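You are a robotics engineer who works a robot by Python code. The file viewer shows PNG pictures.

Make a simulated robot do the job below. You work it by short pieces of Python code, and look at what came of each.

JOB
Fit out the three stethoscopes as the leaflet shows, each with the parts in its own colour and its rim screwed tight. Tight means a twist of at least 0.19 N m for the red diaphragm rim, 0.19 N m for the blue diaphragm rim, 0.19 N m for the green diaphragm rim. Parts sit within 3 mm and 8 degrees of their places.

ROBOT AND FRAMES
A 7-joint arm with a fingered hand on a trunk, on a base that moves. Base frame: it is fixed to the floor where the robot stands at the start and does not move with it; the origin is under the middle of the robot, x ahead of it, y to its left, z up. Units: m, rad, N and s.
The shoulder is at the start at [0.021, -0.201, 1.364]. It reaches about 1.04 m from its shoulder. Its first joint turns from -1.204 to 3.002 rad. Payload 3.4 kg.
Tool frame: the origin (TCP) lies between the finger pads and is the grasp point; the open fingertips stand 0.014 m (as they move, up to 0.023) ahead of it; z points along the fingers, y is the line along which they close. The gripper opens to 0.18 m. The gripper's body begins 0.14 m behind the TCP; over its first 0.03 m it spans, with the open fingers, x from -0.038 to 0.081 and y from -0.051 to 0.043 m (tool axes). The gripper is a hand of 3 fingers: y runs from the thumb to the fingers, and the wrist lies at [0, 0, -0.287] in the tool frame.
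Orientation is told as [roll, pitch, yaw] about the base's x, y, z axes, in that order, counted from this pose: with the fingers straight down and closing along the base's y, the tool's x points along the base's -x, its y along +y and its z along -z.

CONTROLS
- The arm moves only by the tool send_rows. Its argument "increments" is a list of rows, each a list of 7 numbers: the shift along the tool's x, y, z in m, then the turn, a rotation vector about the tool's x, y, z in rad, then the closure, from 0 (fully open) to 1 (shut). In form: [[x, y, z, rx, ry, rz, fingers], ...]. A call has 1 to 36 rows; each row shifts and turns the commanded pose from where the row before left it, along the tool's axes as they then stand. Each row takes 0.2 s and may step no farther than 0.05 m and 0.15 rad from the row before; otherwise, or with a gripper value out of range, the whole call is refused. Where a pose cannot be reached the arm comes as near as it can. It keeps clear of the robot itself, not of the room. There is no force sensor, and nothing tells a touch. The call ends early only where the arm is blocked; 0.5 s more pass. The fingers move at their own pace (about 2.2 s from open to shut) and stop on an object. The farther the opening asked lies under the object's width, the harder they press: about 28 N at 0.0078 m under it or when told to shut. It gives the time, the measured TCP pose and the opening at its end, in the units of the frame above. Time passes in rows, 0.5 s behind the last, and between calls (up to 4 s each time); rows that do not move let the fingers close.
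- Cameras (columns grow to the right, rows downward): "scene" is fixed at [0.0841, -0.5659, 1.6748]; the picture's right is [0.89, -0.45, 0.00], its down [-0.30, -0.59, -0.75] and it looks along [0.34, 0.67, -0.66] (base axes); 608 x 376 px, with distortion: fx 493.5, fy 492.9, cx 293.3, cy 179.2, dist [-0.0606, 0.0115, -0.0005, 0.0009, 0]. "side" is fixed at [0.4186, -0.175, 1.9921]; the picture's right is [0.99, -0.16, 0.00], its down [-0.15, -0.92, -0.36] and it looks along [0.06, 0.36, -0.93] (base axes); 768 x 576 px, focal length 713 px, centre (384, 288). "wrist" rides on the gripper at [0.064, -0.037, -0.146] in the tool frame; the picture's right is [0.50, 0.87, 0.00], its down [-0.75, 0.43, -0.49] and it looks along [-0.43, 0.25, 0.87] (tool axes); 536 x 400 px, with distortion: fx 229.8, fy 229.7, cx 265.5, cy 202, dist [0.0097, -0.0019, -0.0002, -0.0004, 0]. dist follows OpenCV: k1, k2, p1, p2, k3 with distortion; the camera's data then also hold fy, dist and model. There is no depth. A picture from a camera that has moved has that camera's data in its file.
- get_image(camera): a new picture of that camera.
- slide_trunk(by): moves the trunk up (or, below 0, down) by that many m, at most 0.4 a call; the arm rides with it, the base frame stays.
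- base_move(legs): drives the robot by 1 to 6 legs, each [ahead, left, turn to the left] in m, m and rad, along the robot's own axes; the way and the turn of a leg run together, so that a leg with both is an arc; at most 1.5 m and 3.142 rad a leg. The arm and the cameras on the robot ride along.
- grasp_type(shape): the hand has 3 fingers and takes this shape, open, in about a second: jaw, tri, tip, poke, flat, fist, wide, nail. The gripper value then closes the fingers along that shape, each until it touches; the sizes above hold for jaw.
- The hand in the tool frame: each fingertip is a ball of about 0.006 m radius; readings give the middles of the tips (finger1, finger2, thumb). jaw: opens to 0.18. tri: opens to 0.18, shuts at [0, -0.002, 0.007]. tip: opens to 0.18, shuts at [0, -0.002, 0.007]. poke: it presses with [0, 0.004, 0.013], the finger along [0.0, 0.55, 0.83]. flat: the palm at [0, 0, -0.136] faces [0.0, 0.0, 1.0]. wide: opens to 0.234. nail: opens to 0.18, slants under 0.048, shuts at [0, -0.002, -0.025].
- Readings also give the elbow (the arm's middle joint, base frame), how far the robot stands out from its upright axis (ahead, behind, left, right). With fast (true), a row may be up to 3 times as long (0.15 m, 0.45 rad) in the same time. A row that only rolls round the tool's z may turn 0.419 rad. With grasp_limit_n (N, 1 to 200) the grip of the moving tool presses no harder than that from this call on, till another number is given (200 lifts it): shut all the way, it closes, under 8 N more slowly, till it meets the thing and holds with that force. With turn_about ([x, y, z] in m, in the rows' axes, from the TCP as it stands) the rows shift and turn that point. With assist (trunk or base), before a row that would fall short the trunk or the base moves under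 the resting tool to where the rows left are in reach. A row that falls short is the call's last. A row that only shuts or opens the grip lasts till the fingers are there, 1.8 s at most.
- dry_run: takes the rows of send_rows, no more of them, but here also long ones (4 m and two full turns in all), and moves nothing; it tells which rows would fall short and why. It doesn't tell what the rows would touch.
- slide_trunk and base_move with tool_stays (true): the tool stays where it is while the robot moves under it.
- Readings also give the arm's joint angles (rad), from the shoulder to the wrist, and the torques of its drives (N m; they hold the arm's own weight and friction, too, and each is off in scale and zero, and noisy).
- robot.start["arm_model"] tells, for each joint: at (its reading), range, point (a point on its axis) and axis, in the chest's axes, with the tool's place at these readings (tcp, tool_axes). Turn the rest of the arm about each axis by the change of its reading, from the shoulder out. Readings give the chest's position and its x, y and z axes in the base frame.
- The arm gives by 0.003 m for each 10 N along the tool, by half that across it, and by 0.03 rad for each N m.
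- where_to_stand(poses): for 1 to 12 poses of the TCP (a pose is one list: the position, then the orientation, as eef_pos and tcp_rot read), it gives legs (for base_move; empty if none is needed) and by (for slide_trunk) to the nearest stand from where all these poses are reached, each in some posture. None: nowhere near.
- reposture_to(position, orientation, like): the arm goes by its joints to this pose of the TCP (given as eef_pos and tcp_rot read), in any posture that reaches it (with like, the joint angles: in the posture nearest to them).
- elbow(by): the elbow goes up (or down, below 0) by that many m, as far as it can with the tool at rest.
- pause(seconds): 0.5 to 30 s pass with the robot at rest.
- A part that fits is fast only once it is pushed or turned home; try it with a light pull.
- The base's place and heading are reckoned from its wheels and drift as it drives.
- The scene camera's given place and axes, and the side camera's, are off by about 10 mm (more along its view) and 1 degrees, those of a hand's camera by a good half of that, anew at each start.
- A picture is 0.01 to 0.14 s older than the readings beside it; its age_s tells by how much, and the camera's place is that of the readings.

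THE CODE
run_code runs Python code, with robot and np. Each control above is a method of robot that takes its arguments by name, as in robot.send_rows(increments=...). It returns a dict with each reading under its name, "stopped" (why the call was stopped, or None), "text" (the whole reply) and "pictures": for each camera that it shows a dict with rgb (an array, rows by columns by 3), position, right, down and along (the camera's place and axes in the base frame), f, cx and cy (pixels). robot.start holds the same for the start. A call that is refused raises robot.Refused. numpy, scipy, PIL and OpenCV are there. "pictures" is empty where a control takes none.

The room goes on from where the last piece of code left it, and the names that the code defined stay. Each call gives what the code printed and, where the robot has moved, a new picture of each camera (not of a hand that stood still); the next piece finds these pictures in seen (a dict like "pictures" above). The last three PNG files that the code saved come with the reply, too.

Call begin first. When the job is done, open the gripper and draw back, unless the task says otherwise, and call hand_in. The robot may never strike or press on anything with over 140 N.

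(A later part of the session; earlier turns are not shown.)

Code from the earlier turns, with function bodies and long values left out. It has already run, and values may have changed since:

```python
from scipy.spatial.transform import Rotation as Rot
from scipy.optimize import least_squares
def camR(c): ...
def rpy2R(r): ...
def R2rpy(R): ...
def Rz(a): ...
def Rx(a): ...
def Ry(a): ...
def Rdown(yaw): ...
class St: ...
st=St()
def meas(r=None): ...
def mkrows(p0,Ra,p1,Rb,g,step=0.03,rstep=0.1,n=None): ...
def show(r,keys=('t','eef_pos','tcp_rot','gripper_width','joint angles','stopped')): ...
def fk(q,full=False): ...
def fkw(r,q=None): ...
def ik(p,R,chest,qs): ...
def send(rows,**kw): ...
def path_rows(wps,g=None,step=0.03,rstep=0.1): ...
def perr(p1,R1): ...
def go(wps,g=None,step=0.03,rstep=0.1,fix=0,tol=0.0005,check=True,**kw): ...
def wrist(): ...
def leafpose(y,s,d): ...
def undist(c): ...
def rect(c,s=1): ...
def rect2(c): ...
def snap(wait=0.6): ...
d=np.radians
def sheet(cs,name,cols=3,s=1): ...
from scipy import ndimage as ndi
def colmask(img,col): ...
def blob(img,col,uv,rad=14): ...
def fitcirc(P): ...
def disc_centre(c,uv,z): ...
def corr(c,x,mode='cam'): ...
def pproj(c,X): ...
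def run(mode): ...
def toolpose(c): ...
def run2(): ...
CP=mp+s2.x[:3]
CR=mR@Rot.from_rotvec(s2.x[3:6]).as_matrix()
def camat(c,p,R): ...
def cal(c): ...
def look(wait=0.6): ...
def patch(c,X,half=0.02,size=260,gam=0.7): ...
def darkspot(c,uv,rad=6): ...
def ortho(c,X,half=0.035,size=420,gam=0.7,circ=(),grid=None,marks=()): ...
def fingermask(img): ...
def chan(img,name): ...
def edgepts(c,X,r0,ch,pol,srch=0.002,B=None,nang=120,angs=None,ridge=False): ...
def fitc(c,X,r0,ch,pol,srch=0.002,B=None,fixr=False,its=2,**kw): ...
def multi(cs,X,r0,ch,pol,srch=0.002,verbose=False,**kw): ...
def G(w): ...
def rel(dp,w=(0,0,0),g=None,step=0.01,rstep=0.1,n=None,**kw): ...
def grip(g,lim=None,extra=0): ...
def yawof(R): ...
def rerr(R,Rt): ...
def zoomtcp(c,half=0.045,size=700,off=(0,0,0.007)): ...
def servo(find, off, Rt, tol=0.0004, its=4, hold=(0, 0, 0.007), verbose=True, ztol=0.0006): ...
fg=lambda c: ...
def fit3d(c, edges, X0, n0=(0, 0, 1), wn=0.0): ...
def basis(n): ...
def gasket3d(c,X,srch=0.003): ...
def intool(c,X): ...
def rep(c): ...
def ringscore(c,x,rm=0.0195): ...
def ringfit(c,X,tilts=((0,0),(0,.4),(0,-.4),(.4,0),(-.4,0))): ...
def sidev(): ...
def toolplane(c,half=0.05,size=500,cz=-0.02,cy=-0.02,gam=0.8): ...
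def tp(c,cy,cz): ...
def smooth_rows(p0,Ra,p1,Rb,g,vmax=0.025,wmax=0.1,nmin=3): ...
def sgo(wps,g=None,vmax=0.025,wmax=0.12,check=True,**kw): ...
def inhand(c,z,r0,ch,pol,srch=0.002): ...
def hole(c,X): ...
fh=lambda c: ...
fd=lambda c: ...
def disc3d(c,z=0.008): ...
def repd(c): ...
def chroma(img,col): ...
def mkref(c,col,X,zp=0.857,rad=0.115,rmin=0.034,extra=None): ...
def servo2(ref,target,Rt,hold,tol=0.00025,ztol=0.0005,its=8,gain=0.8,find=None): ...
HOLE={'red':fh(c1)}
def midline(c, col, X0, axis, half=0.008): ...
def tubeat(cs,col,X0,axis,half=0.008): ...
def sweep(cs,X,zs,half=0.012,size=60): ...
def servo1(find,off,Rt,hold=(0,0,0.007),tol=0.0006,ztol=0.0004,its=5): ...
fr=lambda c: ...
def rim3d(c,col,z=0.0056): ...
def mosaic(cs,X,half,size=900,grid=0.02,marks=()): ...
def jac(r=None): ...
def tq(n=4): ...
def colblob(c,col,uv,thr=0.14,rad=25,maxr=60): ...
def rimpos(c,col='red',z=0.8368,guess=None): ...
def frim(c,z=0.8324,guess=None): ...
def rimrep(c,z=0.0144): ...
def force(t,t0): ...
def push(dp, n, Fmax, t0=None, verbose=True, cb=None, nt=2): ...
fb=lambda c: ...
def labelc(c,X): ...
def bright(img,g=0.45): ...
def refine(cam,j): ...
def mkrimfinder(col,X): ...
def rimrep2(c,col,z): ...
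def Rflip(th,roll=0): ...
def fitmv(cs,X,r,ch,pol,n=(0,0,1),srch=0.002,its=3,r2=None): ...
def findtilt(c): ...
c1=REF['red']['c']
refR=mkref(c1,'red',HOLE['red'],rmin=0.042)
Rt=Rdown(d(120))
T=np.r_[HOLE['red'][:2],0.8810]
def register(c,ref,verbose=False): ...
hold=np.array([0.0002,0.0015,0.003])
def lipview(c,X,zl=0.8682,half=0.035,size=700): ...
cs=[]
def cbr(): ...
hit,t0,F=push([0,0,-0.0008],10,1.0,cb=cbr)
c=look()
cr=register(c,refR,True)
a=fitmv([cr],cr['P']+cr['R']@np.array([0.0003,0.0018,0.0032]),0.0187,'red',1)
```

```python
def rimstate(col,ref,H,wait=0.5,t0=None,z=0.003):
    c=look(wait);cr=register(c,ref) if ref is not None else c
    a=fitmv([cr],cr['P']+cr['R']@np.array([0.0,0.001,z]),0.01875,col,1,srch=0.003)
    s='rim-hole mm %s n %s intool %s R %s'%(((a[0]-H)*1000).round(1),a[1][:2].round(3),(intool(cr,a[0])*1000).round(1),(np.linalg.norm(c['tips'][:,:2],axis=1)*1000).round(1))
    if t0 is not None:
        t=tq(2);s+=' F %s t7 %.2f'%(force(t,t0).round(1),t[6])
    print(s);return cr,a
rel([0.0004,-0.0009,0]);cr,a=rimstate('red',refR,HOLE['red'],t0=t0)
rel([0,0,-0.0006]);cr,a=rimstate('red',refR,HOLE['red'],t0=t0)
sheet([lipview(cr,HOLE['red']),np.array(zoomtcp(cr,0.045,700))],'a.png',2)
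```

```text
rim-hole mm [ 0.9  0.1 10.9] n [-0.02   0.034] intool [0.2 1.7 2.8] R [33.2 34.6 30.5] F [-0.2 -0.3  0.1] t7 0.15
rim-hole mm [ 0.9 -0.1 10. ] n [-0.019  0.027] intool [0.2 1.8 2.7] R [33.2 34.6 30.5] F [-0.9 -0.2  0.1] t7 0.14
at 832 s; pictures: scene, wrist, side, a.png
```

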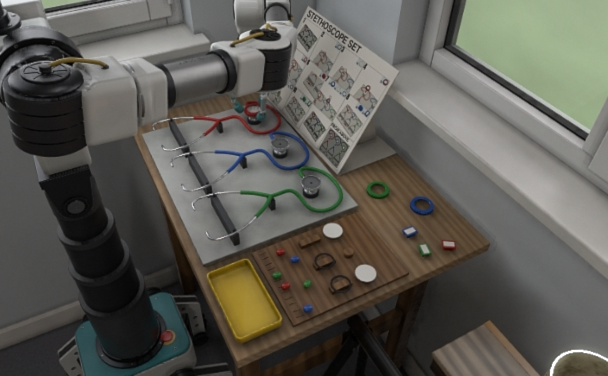

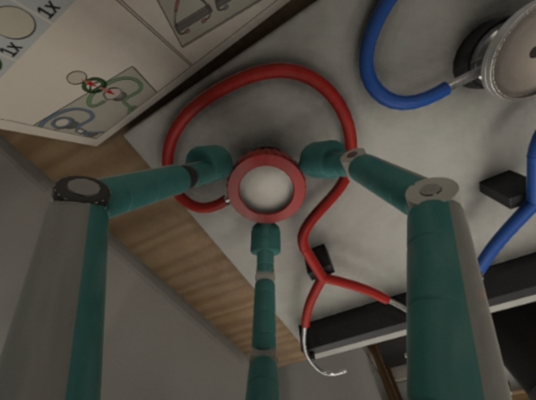

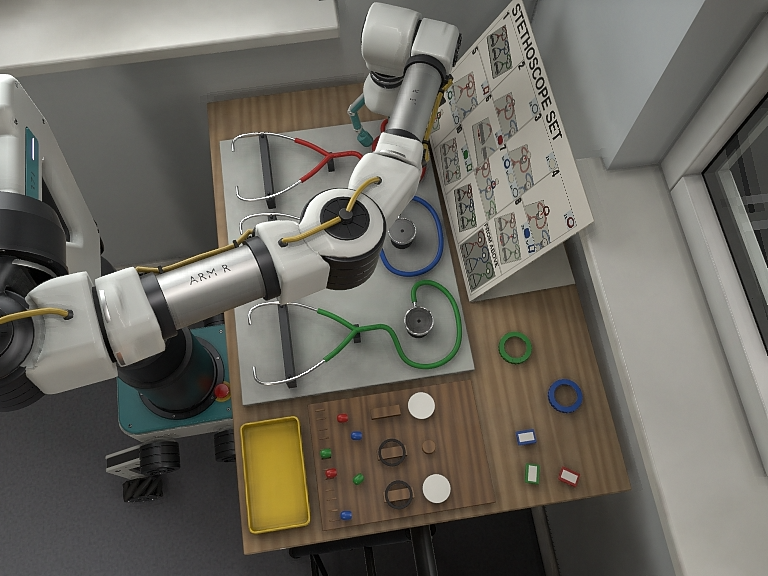

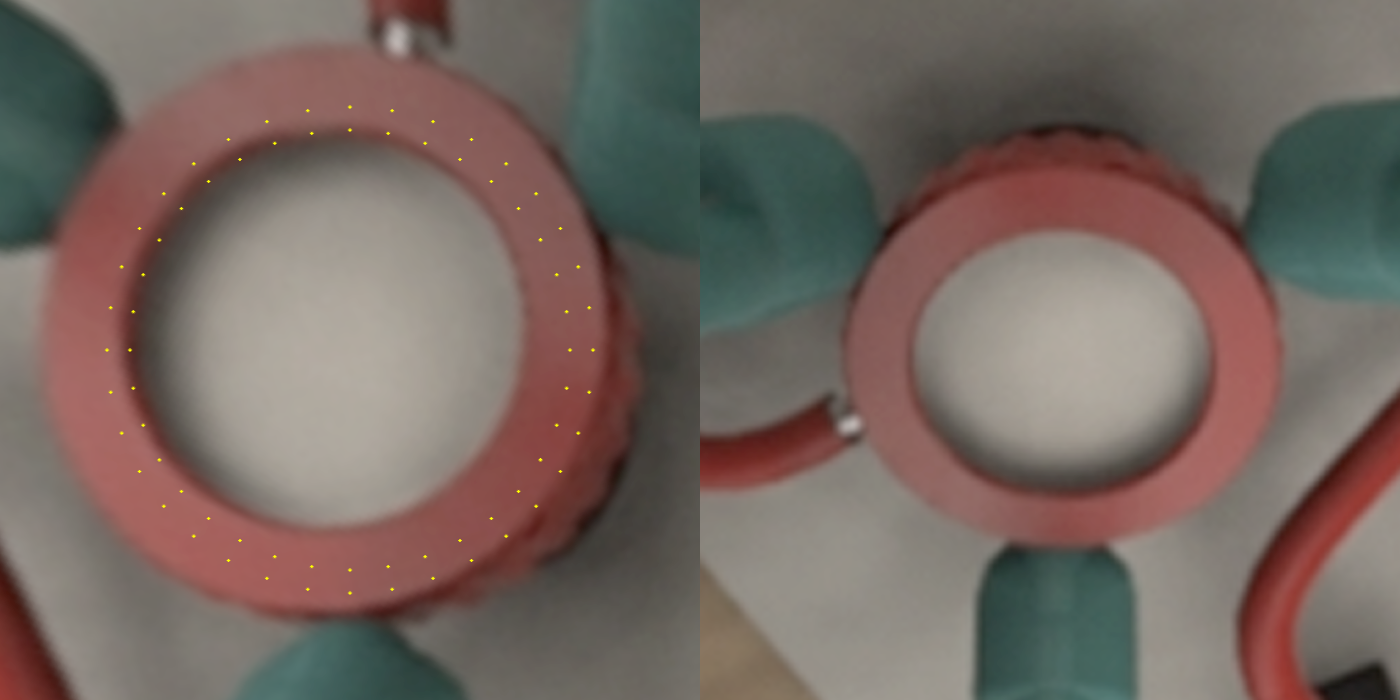

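```python
def settle(col,ref,H,t0,n=8,dz=-0.0006,Fz=1.0,k=0.0004,z=0.003):
    F=force(tq(2),t0)
    for i in range(n):
        dp=np.r_[np.clip(F[:2]*k,-0.0006,0.0006),dz if F[2]<Fz else 0]
        rel(dp);cr,a=rimstate(col,ref,H,z=z);t=tq(2);F=force(t,t0);print('   F',F.round(1),'t7 %.2f'%t[6])
        if F[2]>Fz and np.linalg.norm(F[:2])<0.7: break
    return cr,a
cr,a=settle('red',refR,HOLE['red'],t0)
sheet([lipview(cr,HOLE['red']),np.array(zoomtcp(cr,0.045,700))],'a.png',2)
```

```text
rim-hole mm [ 0.7 -0.1 10.9] n [-0.019  0.032] intool [0.1 1.4 2.2] R [32.5 34.6 30.5]
   F [ 0.1 -0.  -0.2] t7 0.15
rim-hole mm [ 0.8 -0.5 10.5] n [-0.004  0.022] intool [0.5 1.6 2.5] R [34.  33.9 30.5]
   F [ 0.1 -0.1  0.1] t7 0.14
rim-hole mm [ 0.8 -0.5  9.9] n [-0.012  0.042] intool [0.5 1.6 2.2] R [34.  33.8 30.5]
   F [-0.1  0.1 -0.1] t7 0.15
rim-hole mm [ 0.7 -0.6  9.6] n [-0.011  0.028] intool [0.5 1.8 2.5] R [34.  33.8 30.5]
   F [ 0.  -0.1  0.1] t7 0.15
rim-hole mm [ 0.8 -0.6  8.8] n [0.008 0.005] intool [0.9 1.6 2.3] R [34.  33.8 30.5]
   F [ 0.  -0.  -0.2] t7 0.12
rim-hole mm [ 0.6 -0.5  8.6] n [0.006 0.005] intool [0.7 1.7 2.5] R [34.  33.8 30.5]
   F [-0.1 -0.  -0.1] t7 0.15
rim-hole mm [ 1.  -0.7  9.3] n [0.001 0.011] intool [1.4 1.2 1.2] R [34.  33.6 32.3]
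   F [ 1.9 -0.8  2.3] t7 0.13
rim-hole mm [ 0.9 -0.7  9.2] n [0.    0.008] intool [1.3 1.2 1.2] R [34.  33.6 32.3]
   F [0.8 0.  2.7] t7 0.12
at 850 s; pictures: scene, wrist, side, a.png
```

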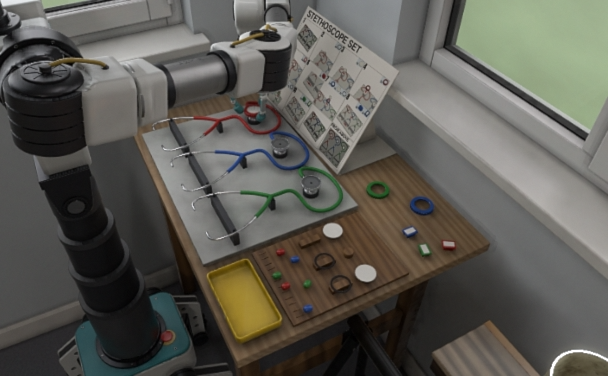

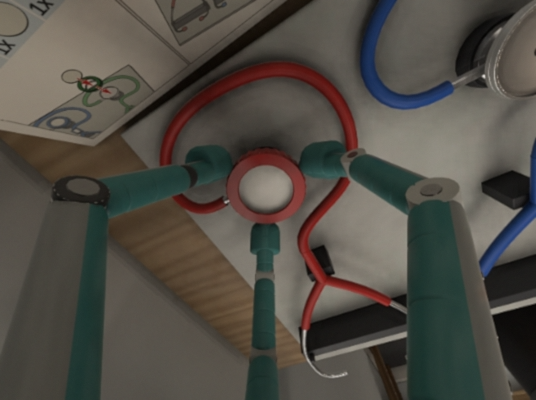

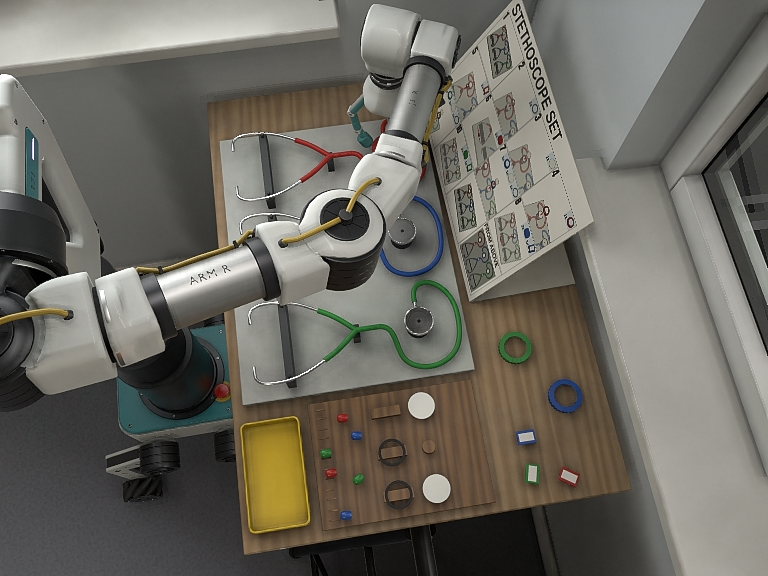

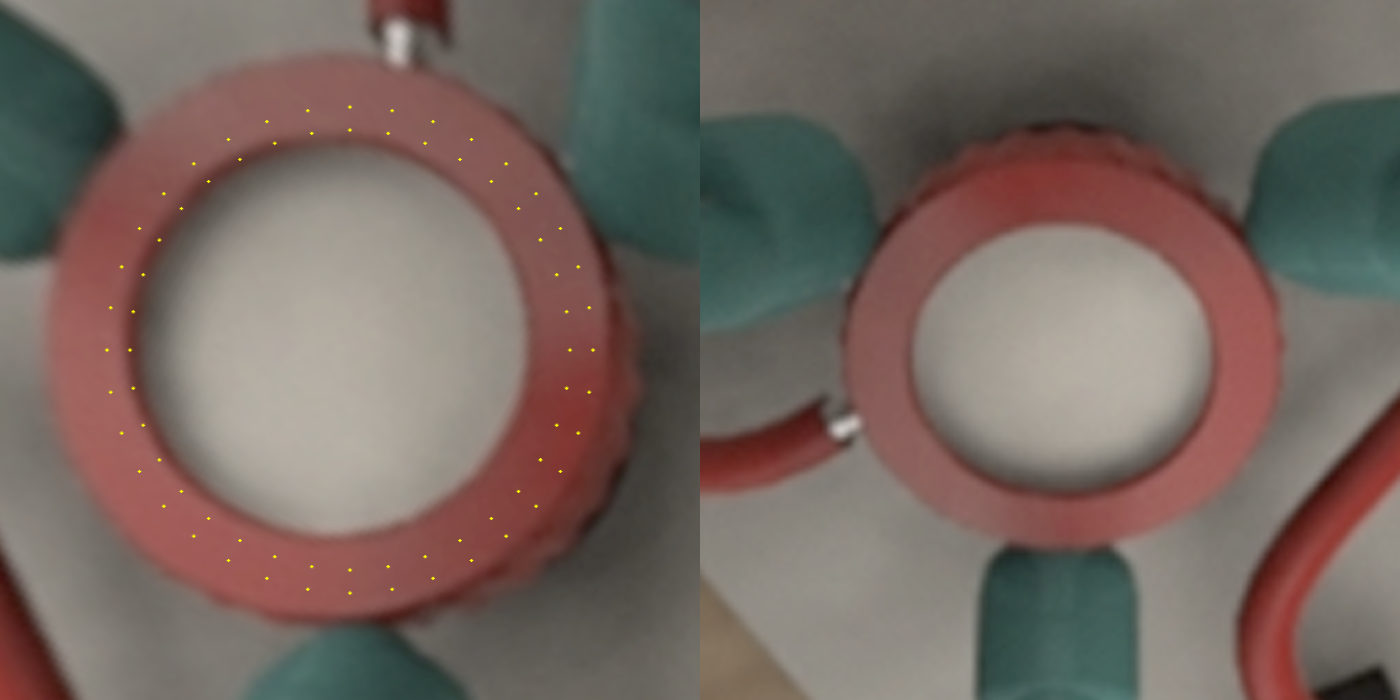

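```python
rel([0,0,0.0006])
grip(G(0.062),extra=1)
cr,a=rimstate('red',refR,HOLE['red'],t0=t0)
rel([0,0,0.006],step=0.003)
cs=[]
cr,a=rimstate('red',refR,HOLE['red'],t0=t0,z=0.008);cs.append(cr)
p0=np.r_[HOLE['red'][:2],0.884]
for yw in (180,240,300):
    sgo([(p0,Rdown(d(yw)))],wmax=0.25)
    cs.append(look());print(cs[-1]['q'],cs[-1]['P'])
for r_ in (0.0187,0.019): print(fitmv(cs,a[0],r_,'red',1))
for c in cs: print(fitc(c,np.r_[HOLE['red'][:2],0.8735],0.019,'red',1,0.003)[:4])
sheet([ortho(c,np.r_[HOLE['red'][:2],0.8735],0.045,450,circ=(0.019,0.028)) for c in cs],'a.png',4)
```

```text
rim-hole mm [ 0.8 -0.6  9.1] n [0.008 0.008] intool [0.7 1.4 1.1] R [37.2 37.3 37.6] F [ 0.2 -0.1  0.2] t7 0.14
rim-hole mm [ 0.9 -0.6  9.1] n [0.007 0.008] intool [1.2 1.3 7.6] R [37.2 37.3 37.6] F [ 0.  -0.1  0.2] t7 0.14
[ 1.431 -0.157 -1.656  0.974 -1.667  1.433 -0.426] [0.5403 0.5153 0.8847]
[ 1.44  -0.169 -1.676  0.949 -1.646  1.421 -1.473] [0.5424 0.5175 0.8834]
[ 1.45  -0.164 -1.691  0.962 -1.63   1.41  -2.524] [0.543  0.5174 0.8845]
(array([0.5421, 0.5175, 0.8731]), array([0.049 , 0.0345, 0.9982]), np.float64(0.0002056225261019614), 426)
(array([0.5418, 0.5173, 0.8726]), array([0.0176, 0.018 , 0.9997]), np.float64(0.00010738080628711934), 442)
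(array([0.5422, 0.517 , 0.8735]), np.float64(0.018900561149686267), np.float64(9.574380175909891e-05), 120)
(array([0.5421, 0.5176, 0.8735]), np.float64(0.01910212777980503), np.float64(9.6475945462254e-05), 120)
(array([0.5416, 0.5177, 0.8735]), np.float64(0.01908948006506038), np.float64(9.342720162029e-05), 120)
(array([0.5416, 0.5189, 0.8735]), np.float64(0.0191533140873211), np.float64(9.078782818926039e-05), 120)
at 863 s; pictures: scene, wrist, side, a.png
```

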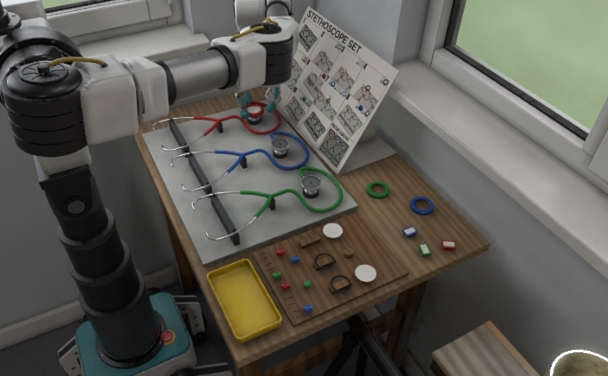

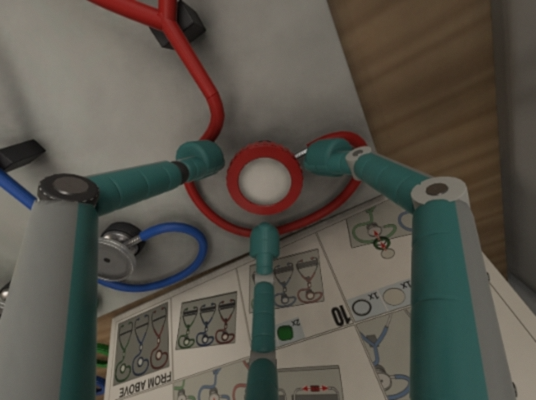

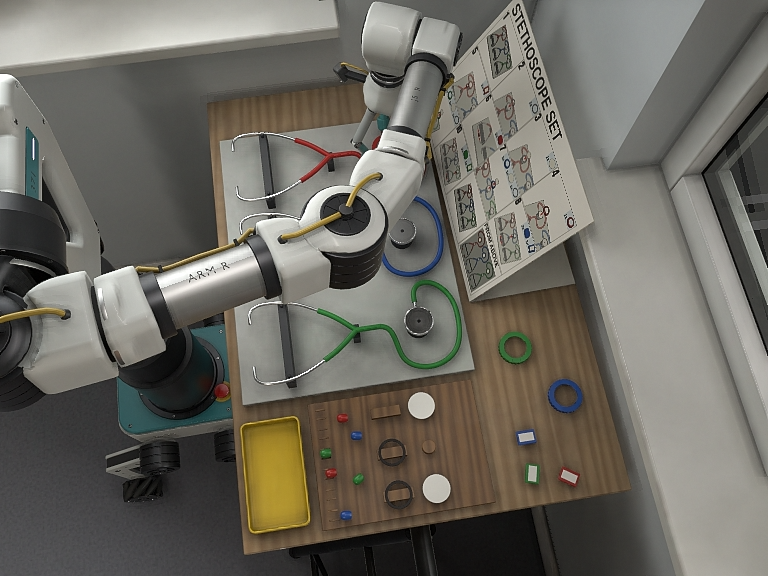

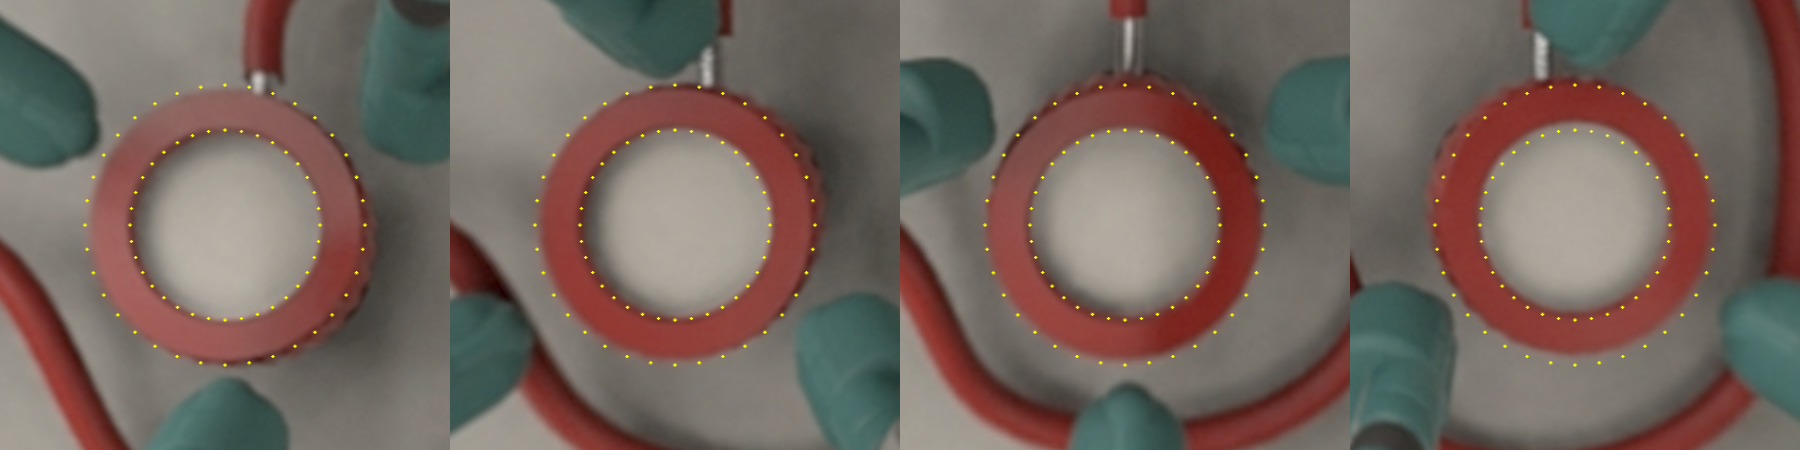

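```python
def rimfind(col,H,zt):
    def f(c):
        a=fitc(c,np.r_[H[:2],zt],0.019,col,1,0.003);assert a is not None and a[3]>60 and a[2]<0.00025 and abs(a[1]-0.019)<0.0006,a and a[:4];return a[0]
    return f
Rt=Rdown(d(300))
c,e=servo1(rimfind('red',HOLE['red'],0.8729),[0,0,0],Rt,hold=(0,0,0.004),tol=0.0004,ztol=0.0006)
t0=tq(4);print(t0)
grip(1.0,lim=4,extra=2)
t=tq(3);print(force(t,t0),t[6],np.array(st.r['fingertips']))
def turn(deg,dz=0.0,dxy=(0,0),rstep=0.1):
    p,R=meas();n=int(np.ceil(abs(d(deg))/rstep))
    rows=mkrows(p,R,p+np.r_[dxy,dz],R@Rot.from_rotvec([0,0,d(deg)]).as_matrix(),st.grip,n=n)
    return send(rows)
def rep(t0,n=2):
    t=tq(n);p,R=meas();F=force(t,t0);print('yaw %.1f'%yawof(R),'P',p,'F',F.round(1),'t7 %.3f'%(t[6]-t0[6]),'R',(np.linalg.norm(np.array(st.r['fingertips'])[:,:2],axis=1)*1000).round(1));return F,t[6]-t0[6]
rel([0,0,-0.0006]);rep(t0)
cs=[look(0)]
for i in range(3):
    turn(20);rep(t0);cs.append(look(0))
sheet([ortho(c,np.r_[HOLE['red'][:2],0.8729],0.045,450,circ=(0.019,)) for c in cs],'a.png',4)
```

```text
servo err mm [-1.17  1.28 -7.54] rot [-0.0029  0.0015 -0.0024]
servo err mm [-0.11 -0.04  0.63] rot [-0.002   0.0003 -0.0029]
servo err mm [-0.27  0.01  0.53] rot [-0.002   0.0004 -0.0028]
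[23.5675 -2.975   7.755   0.95    0.89    0.025   0.135 ]
[-0.1473 -0.0807 -0.7012] 0.14 [[ 0.0278  0.016   0.0078]
 [-0.0278  0.0162  0.0071]
 [-0.0002 -0.033   0.0064]]
yaw 300.2 P [0.541  0.5178 0.8765] F [-0.3 -0.1 -0.5] t7 0.000 R [31.4 32.2 33. ]
yaw 280.4 P [0.5411 0.5178 0.8763] F [-0.5  0.2 -0.5] t7 0.040 R [32.7 33.1 33. ]
yaw 260.5 P [0.5414 0.5184 0.8769] F [-0.   1.7 -0.5] t7 0.020 R [32.7 33.1 33. ]
yaw 240.5 P [0.5418 0.5186 0.8769] F [-0.4  0.1 -0.7] t7 0.035 R [32.7 33.1 33. ]
at 879 s; pictures: scene, wrist, side, a.png
```

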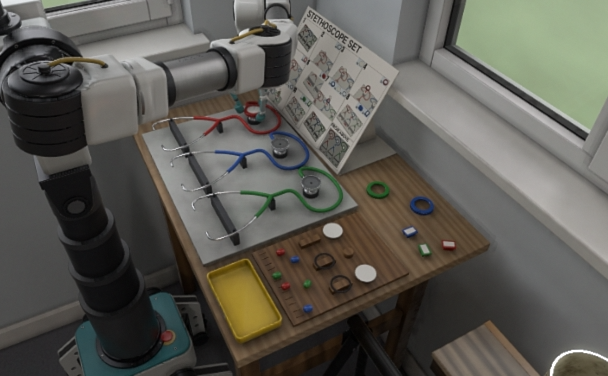

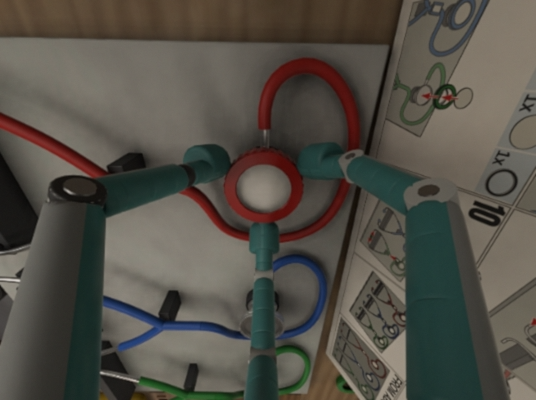

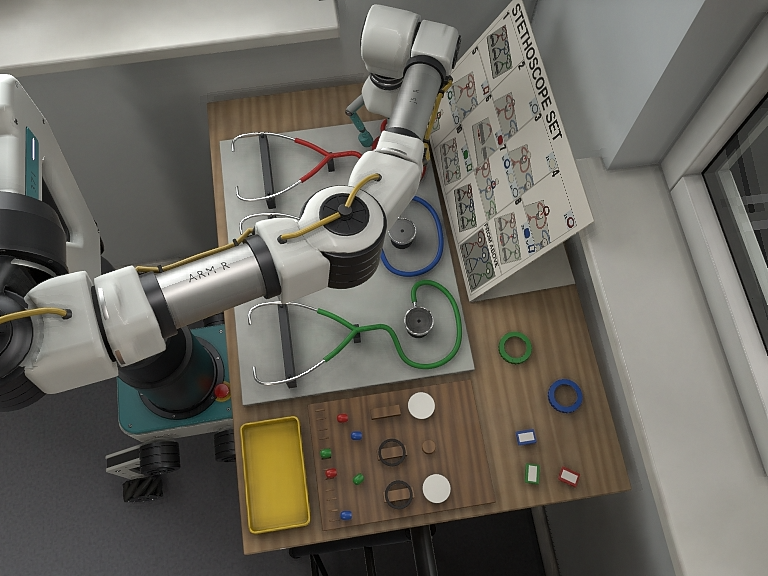

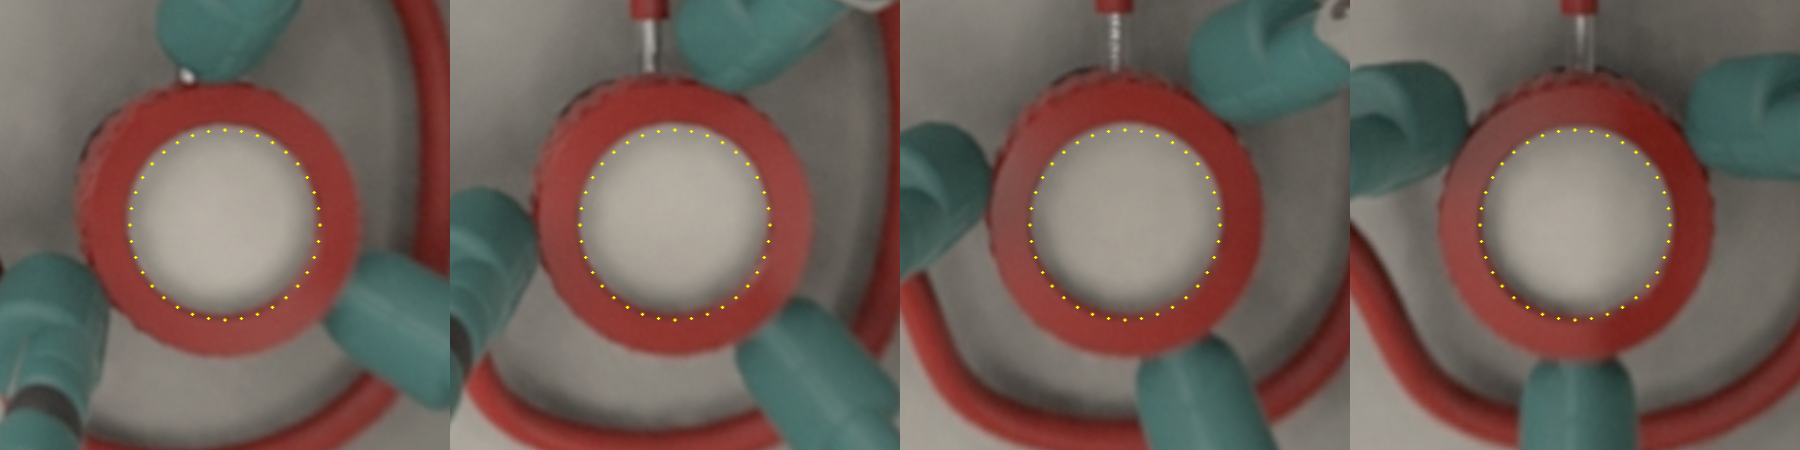

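```python
def rundown(t0,yaw_end,step=20,Fz=2.0,tmax=0.12,col='red'):
    F,t7=rep(t0)
    while yawof(meas()[1])-step>yaw_end-1:
        dz=float(np.clip(-(Fz-F[2])/3500,-0.0006,0.0006));dxy=np.clip(F[:2]/6000,-0.0005,0.0005)
        r=turn(step,dz,dxy)
        F,t7=rep(t0);c=look(0);cs.append(c);a=inhand(c,0.004,0.019,col,1,0.003);print('     inhand',a and (a[0]*1000).round(1),a and a[1])
        if r['stopped'] or abs(t7)>tmax or np.linalg.norm(F)>10: return True
    return False
cs=[]
print(rundown(t0,20))
sheet([ortho(c,np.r_[HOLE['red'][:2],0.8729],0.045,400,circ=(0.019,)) for c in cs[-8:]],'a.png',4)
```

```text
yaw 240.5 P [0.5417 0.5186 0.8769] F [-0.2  0.  -0.5] t7 0.045 R [32.7 33.1 33. ]
yaw 220.5 P [0.5414 0.5187 0.8767] F [ 1.8 -0.5 -0.3] t7 0.035 R [32.6 33.1 32.1]
     inhand [-0.3  0.5  4. ] 0.01925
yaw 200.3 P [0.5414 0.5185 0.8765] F [-0.   0.6  0.2] t7 0.025 R [32.6 32.9 32.1]
     inhand [-0.3  0.4  4. ] 0.01931
yaw 180.4 P [0.5415 0.5181 0.8751] F [-0.1  0.1  2.4] t7 0.025 R [32.6 32.9 32.1]
     inhand [-0.7  0.7  4. ] 0.01937
yaw 160.3 P [0.5415 0.5177 0.875 ] F [0.2 0.1 2.3] t7 0.025 R [31.4 33.6 32.6]
     inhand [-0.7  0.5  4. ] 0.01933
yaw 140.7 P [0.5417 0.5175 0.8757] F [0.3 0.3 0.7] t7 0.025 R [34.  33.6 32.1]
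     inhand [-0.6  0.6  4. ] 0.01917
yaw 120.2 P [0.5416 0.5173 0.8754] F [-0.1  0.3  2.5] t7 0.045 R [32.  33.6 32.1]
     inhand [-0.7  0.7  4. ] 0.01918
yaw 100.6 P [0.5424 0.5179 0.8755] F [-0.6 -0.2  1.9] t7 0.025 R [32.7 33.6 32.1]
     inhand [-0.8  0.9  4. ] 0.01929
yaw 80.4 P [0.5423 0.5178 0.8756] F [-0.3  0.1  0.5] t7 0.040 R [32.7 33.6 32.1]
     inhand [-0.7  0.8  4. ] 0.0193
yaw 60.5 P [0.5426 0.5182 0.8752] F [-1.3 -1.5  2.3] t7 0.040 R [32.7 33.6 32.1]
     inhand [-0.2  1.2  4. ] 0.01936
yaw 40.3 P [0.5418 0.518  0.8751] F [ 1.1 -0.5  2.4] t7 0.035 R [32.7 33.6 32.1]
     inhand [-0.7  0.8  4. ] 0.01939
yaw 20.0 P [0.5404 0.5173 0.8749] F [0.7 0.3 3.3] t7 0.045 R [32.7 33.6 32.1]
     inhand [-0.9  1.   4. ] 0.01944
False
at 906 s; pictures: scene, wrist, side, a.png
```

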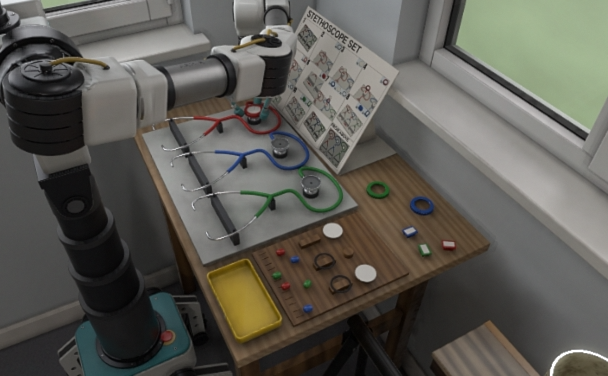

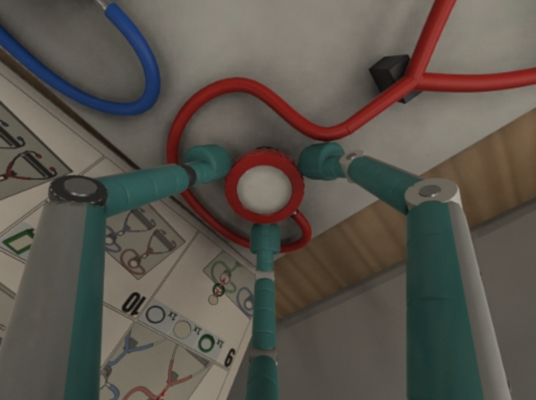

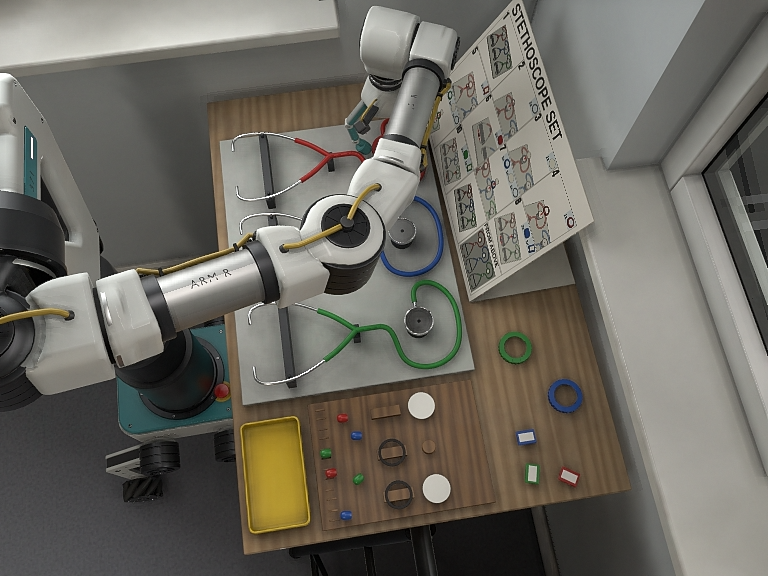

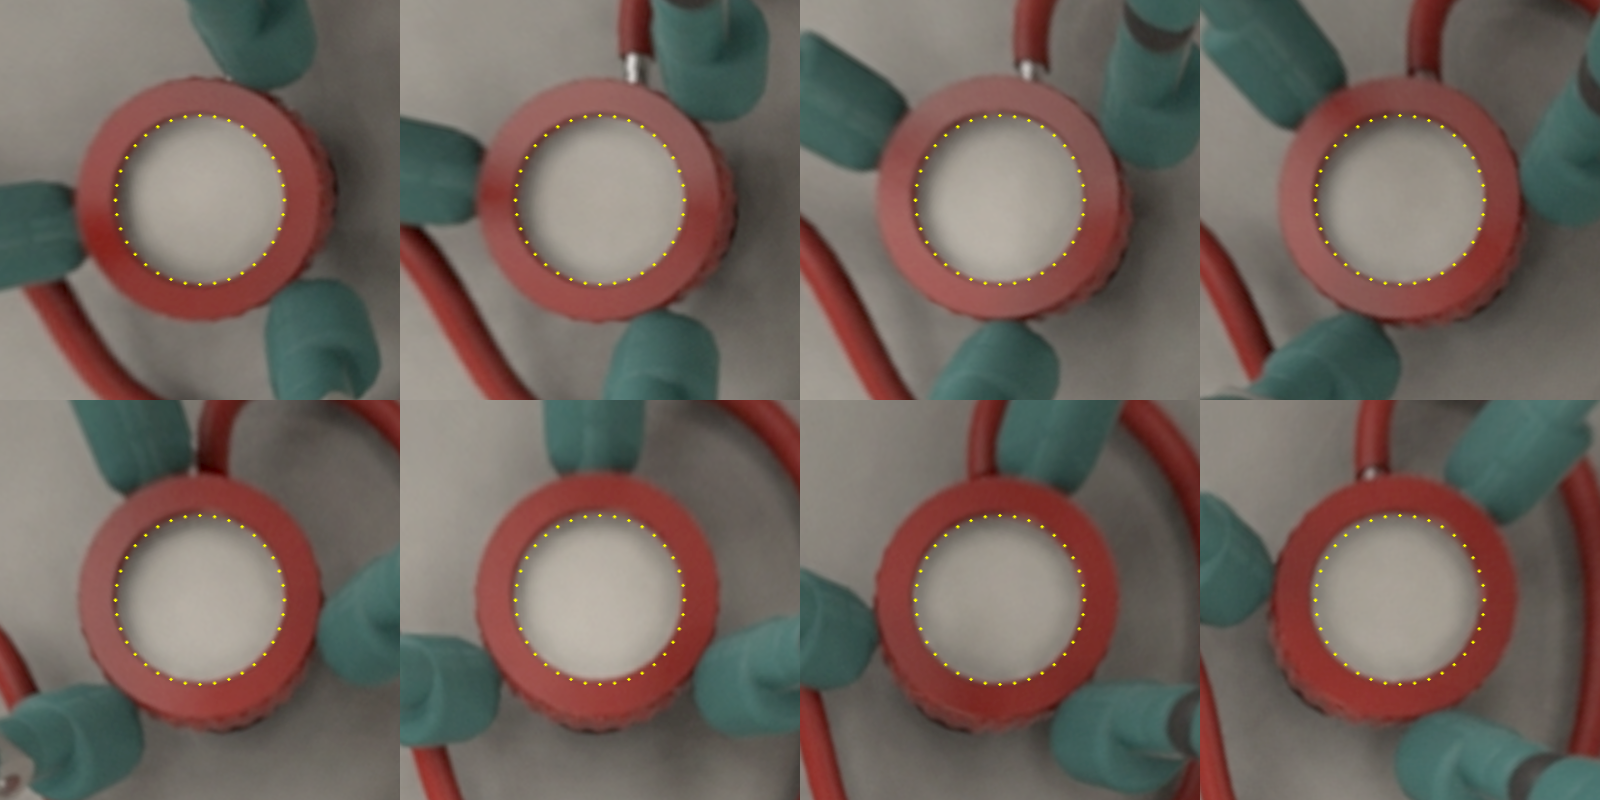

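```python
for i in range(4):
    rel([0,0,0.0006]);F,_=rep(t0);c=look(0);a=inhand(c,0.004,0.019,'red',1,0.003);print('     inhand',(a[0]*1000).round(1),a[1])
    if F[2]<-2: break
rel([0,0,-0.0006*max(i-1,1)]);rep(t0)
```

```text
yaw 20.1 P [0.5407 0.5176 0.8753] F [-0.9 -1.5  0.8] t7 0.035 R [32.7 33.6 32.1]
     inhand [-0.3  0.7  4. ] 0.01938
yaw 20.1 P [0.5407 0.5176 0.8754] F [-1.  -1.5  0.6] t7 0.025 R [32.7 33.6 32.1]
     inhand [-0.3  0.7  4. ] 0.01939
yaw 20.1 P [0.5418 0.5183 0.8741] F [-0.6 -0.3 -0.1] t7 0.040 R [32.7 33.6 32.1]
     inhand [-0.3  0.8  4. ] 0.01938
yaw 20.1 P [0.542  0.5186 0.8746] F [-1.5 -1.8 -2.2] t7 0.035 R [32.7 33.6 32.1]
     inhand [0.2 0.5 4. ] 0.0193
yaw 20.1 P [0.5419 0.5184 0.874 ] F [-0.8 -0.6  0.7] t7 0.020 R [32.7 33.6 32.1]
at 913 s; pictures: scene, wrist, side
```

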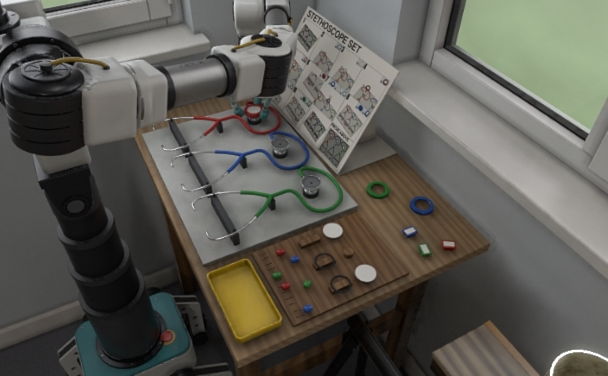

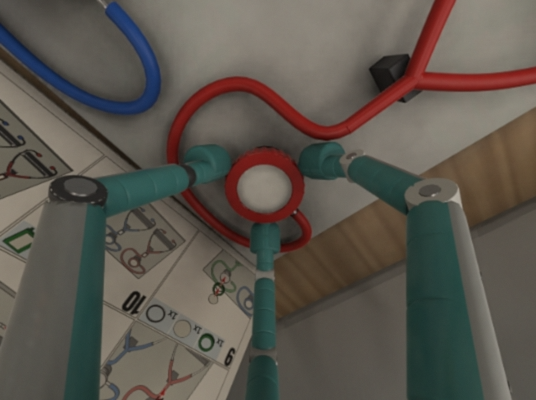

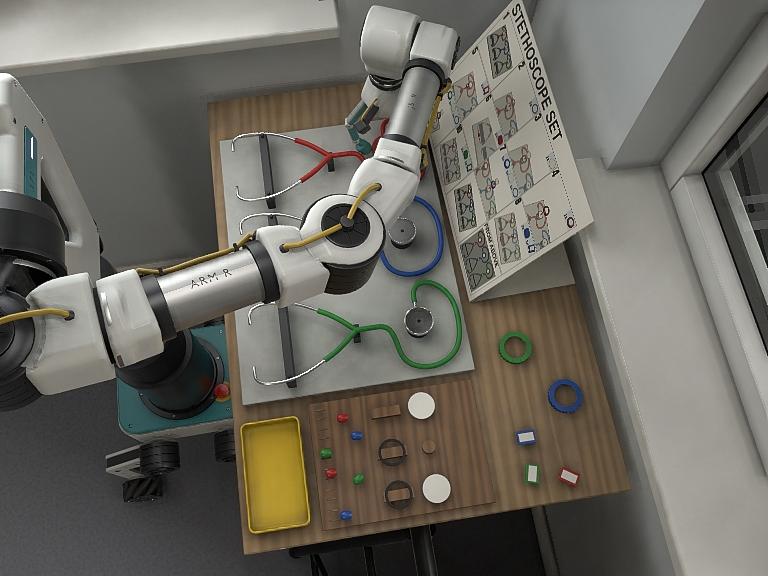

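```python
def rewind(col,H,ref,ztop,yaw=300,meas_at=120):
    grip(G(0.062),extra=1)
    rel([0,0,0.005],step=0.003)
    p0=np.r_[H[:2],0.8835]
    yw0=yawof(meas()[1]);ws=[y for y in (120,210) if y>yw0+10 and y<yaw-10]+[yaw]
    out=[]
    for y in ws:
        sgo([(p0,Rdown(d(y)))],wmax=0.25);out.append(look())
        if y==meas_at and ref is not None: rimstate(col,ref,H,z=0.009)
    a=fitmv(out,np.r_[H[:2],ztop],0.019,col,1);print('multi-view',a)
    return a,out
a,out=rewind('red',HOLE['red'],refR,0.872)
```

```text
rim-hole mm [ 1.  -0.5  8.6] n [0.008 0.012] intool [ 0.3 -0.   9.4] R [36.6 37.8 36.8]
multi-view (array([0.5415, 0.5175, 0.8714]), array([0.0133, 0.0348, 0.9993]), np.float64(0.00020825008701058634), 360)
at 925 s; pictures: scene, wrist, side
```

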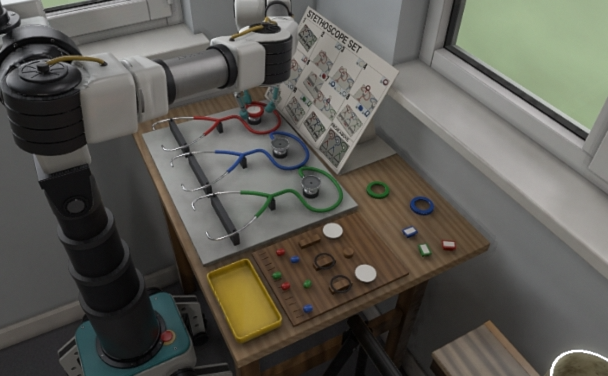

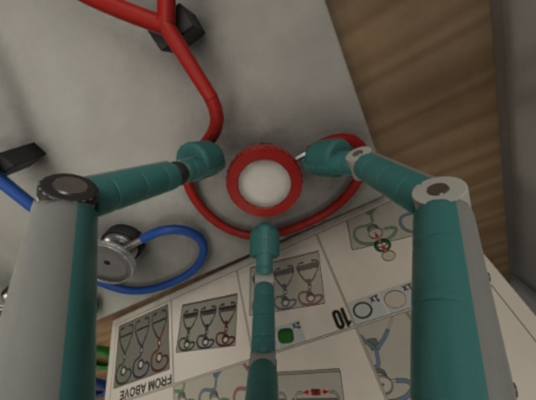

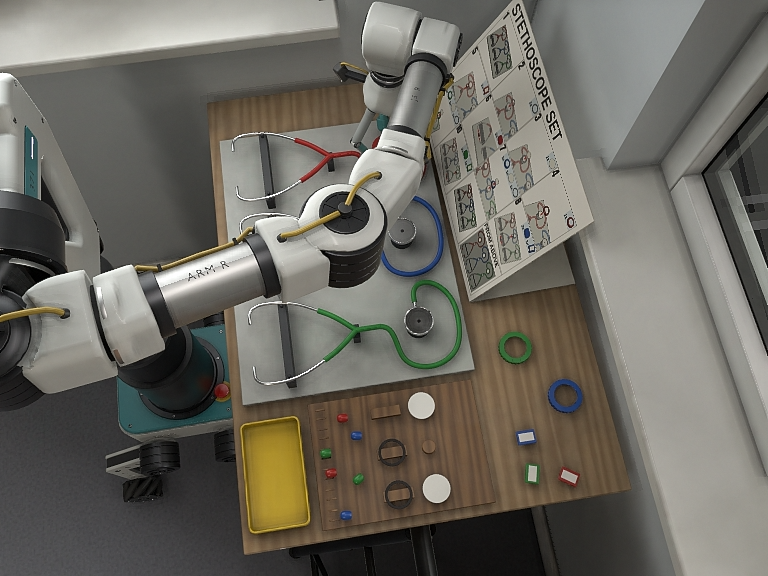

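```python
Rt=Rdown(d(300))
c,e=servo1(rimfind('red',HOLE['red'],0.8720),[0,0,0],Rt,hold=(0,0,0.004),tol=0.0004,ztol=0.0006)
t0=tq(4);print(t0)
grip(1.0,lim=4,extra=2)
cs=[]
hit=rundown(t0,20,step=15,Fz=1.0,tmax=0.10);print(hit)
sheet([ortho(c,np.r_[HOLE['red'][:2],0.8715],0.045,400,circ=(0.019,)) for c in cs[-4:]],'a.png',4)
```

```text
servo err mm [-0.33  0.61 -6.74] rot [-0.0031 -0.0044  0.0022]
servo err mm [ 0.74  0.02 -0.96] rot [-0.0036 -0.005   0.0023]
servo err mm [ 0.63  0.09 -1.07] rot [-0.0036 -0.005   0.0023]
servo err mm [-0.05 -0.74  0.27] rot [-0.0032 -0.0049  0.0023]
servo err mm [-0.51  0.72  1.61] rot [-0.003  -0.0046  0.002 ]
[23.6525 -3.0375  7.675   0.9725  0.89    0.0375  0.1425]
yaw 299.8 P [0.5419 0.5167 0.8738] F [-0.2  0.  -0.4] t7 -0.013 R [34.  32.8 32.8]
yaw 285.2 P [0.5422 0.5166 0.8738] F [-0.4  0.3 -0.5] t7 0.017 R [34.  32.8 32.8]
     inhand [ 0.2 -0.1  4. ] 0.01939
yaw 270.2 P [0.5422 0.5166 0.8739] F [-1.1 -0.  -0.3] t7 0.027 R [31.8 32.9 32.8]
     inhand [ 0.1 -0.1  4. ] 0.01938
yaw 255.3 P [0.542  0.5164 0.8733] F [ 0.1 -0.1  2.3] t7 0.017 R [32.7 32.1 32.8]
     inhand [-0.1  0.1  4. ] 0.01947
yaw 240.2 P [0.542  0.5178 0.874 ] F [-1.  -1.2  0. ] t7 0.037 R [32.8 32.4 32.8]
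     inhand [-0.5 -0.4  4. ] 0.01932
yaw 225.2 P [0.5416 0.5175 0.8736] F [-0.8 -0.1  2.1] t7 0.017 R [32.  32.5 32.8]
     inhand [-0.4 -0.1  4. ] 0.01943
yaw 210.3 P [0.5413 0.5176 0.8754] F [-0.9  0.   0.3] t7 0.042 R [32.4 31.6 32.8]
     inhand [-0.2 -0.3  4. ] 0.01942
yaw 195.0 P [0.5413 0.5176 0.8754] F [-1.5  0.2 -0.3] t7 0.022 R [32.4 32.4 32.8]
     inhand [-0.4 -0.2  4. ] 0.01943
yaw 180.3 P [0.541  0.5175 0.8753] F [-0.3  0.6  0.2] t7 0.022 R [31.8 31.2 32.8]
     inhand [-0.4 -0.3  4. ] 0.01942
yaw 165.0 P [0.5411 0.5177 0.8731] F [0.2 0.5 2.5] t7 0.047 R [32.6 31.2 32.8]
     inhand [-0.6 -0.1  4. ] 0.01945
yaw 149.9 P [0.541  0.5179 0.8745] F [-1.1  0.3  0.8] t7 0.042 R [32.7 32.8 32.8]
     inhand [-0.6  0.5  4. ] 0.01936
yaw 135.2 P [0.5412 0.5174 0.8734] F [-0.   1.1  0.2] t7 0.022 R [32.3 32.8 32.8]
     inhand [-0.4  0.1  4. ] 0.0193
yaw 119.9 P [0.5421 0.5181 0.8728] F [-0.2  0.2  2.1] t7 0.022 R [32.3 32.8 32.8]
     inhand [-0.4  0.5  4. ] 0.01933
yaw 105.1 P [0.5421 0.5182 0.8727] F [-0.3  0.2  2.3] t7 0.008 R [33.  32.8 32.8]
     inhand [-0.4  0.5  4. ] 0.01939
yaw 90.1 P [0.5422 0.5177 0.8732] F [0.6 0.9 0.2] t7 0.022 R [32.  32.8 32.8]
     inhand [-0.7  0.4  4. ] 0.01937
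yaw 75.2 P [0.5422 0.518  0.8732] F [ 1.   1.5 -0.1] t7 0.022 R [31.8 32.1 32.8]
     inhand [-0.4  0.4  4. ] 0.0194
yaw 60.3 P [0.5424 0.5183 0.8731] F [ 0.5 -0.   0.7] t7 0.037 R [33.  32.1 32.8]
     inhand [-0.1  0.5  4. ] 0.01943
yaw 45.2 P [0.5426 0.5183 0.873 ] F [-0.3 -0.1 -0.3] t7 0.032 R [33.4 32.1 32.8]
     inhand [-0.1  0.5  4. ] 0.01946
yaw 30.3 P [0.5424 0.5181 0.8727] F [0.  0.1 0.4] t7 0.017 R [32.3 32.1 31.3]
     inhand [-0.4  0.6  4. ] 0.01949
False
at 973 s; pictures: scene, wrist, side, a.png
```

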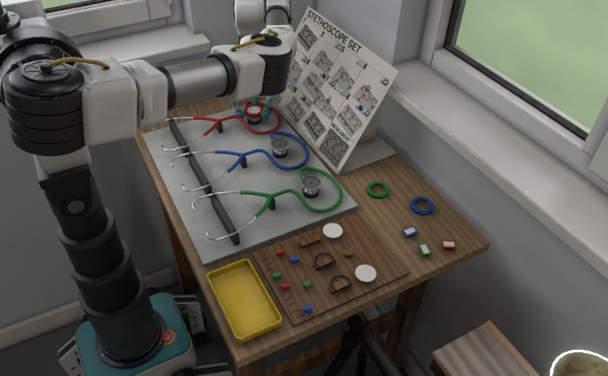

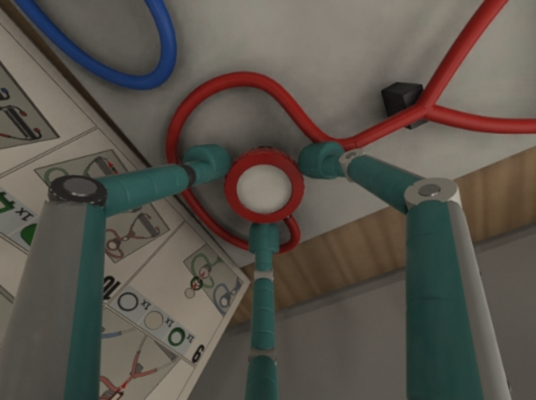

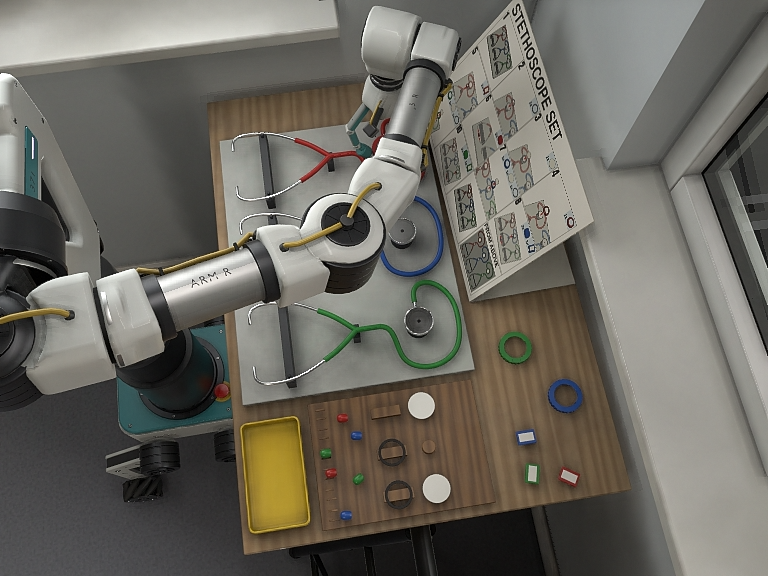

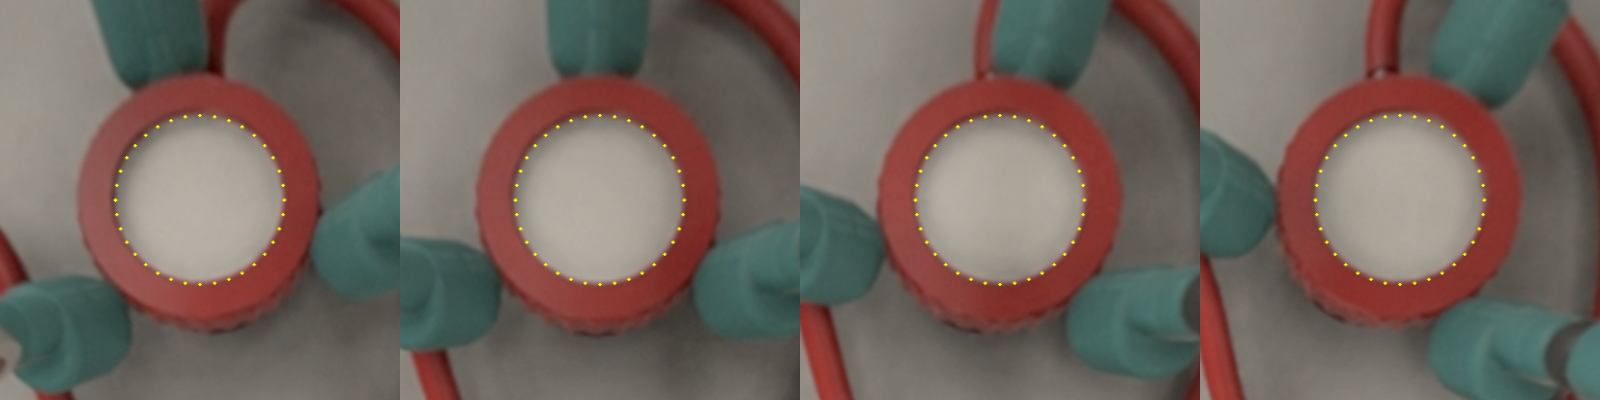

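```python
a,out=rewind('red',HOLE['red'],refR,0.871)
```

```text
rim-hole mm [ 1.1 -0.8  8.5] n [0.012 0.006] intool [0.7 0.7 9.1] R [36.  37.3 37.2]
multi-view (array([0.5416, 0.5175, 0.8722]), array([0.0234, 0.0149, 0.9996]), np.float64(0.00010491852084299272), 302)
at 985 s; pictures: scene, wrist, side
```

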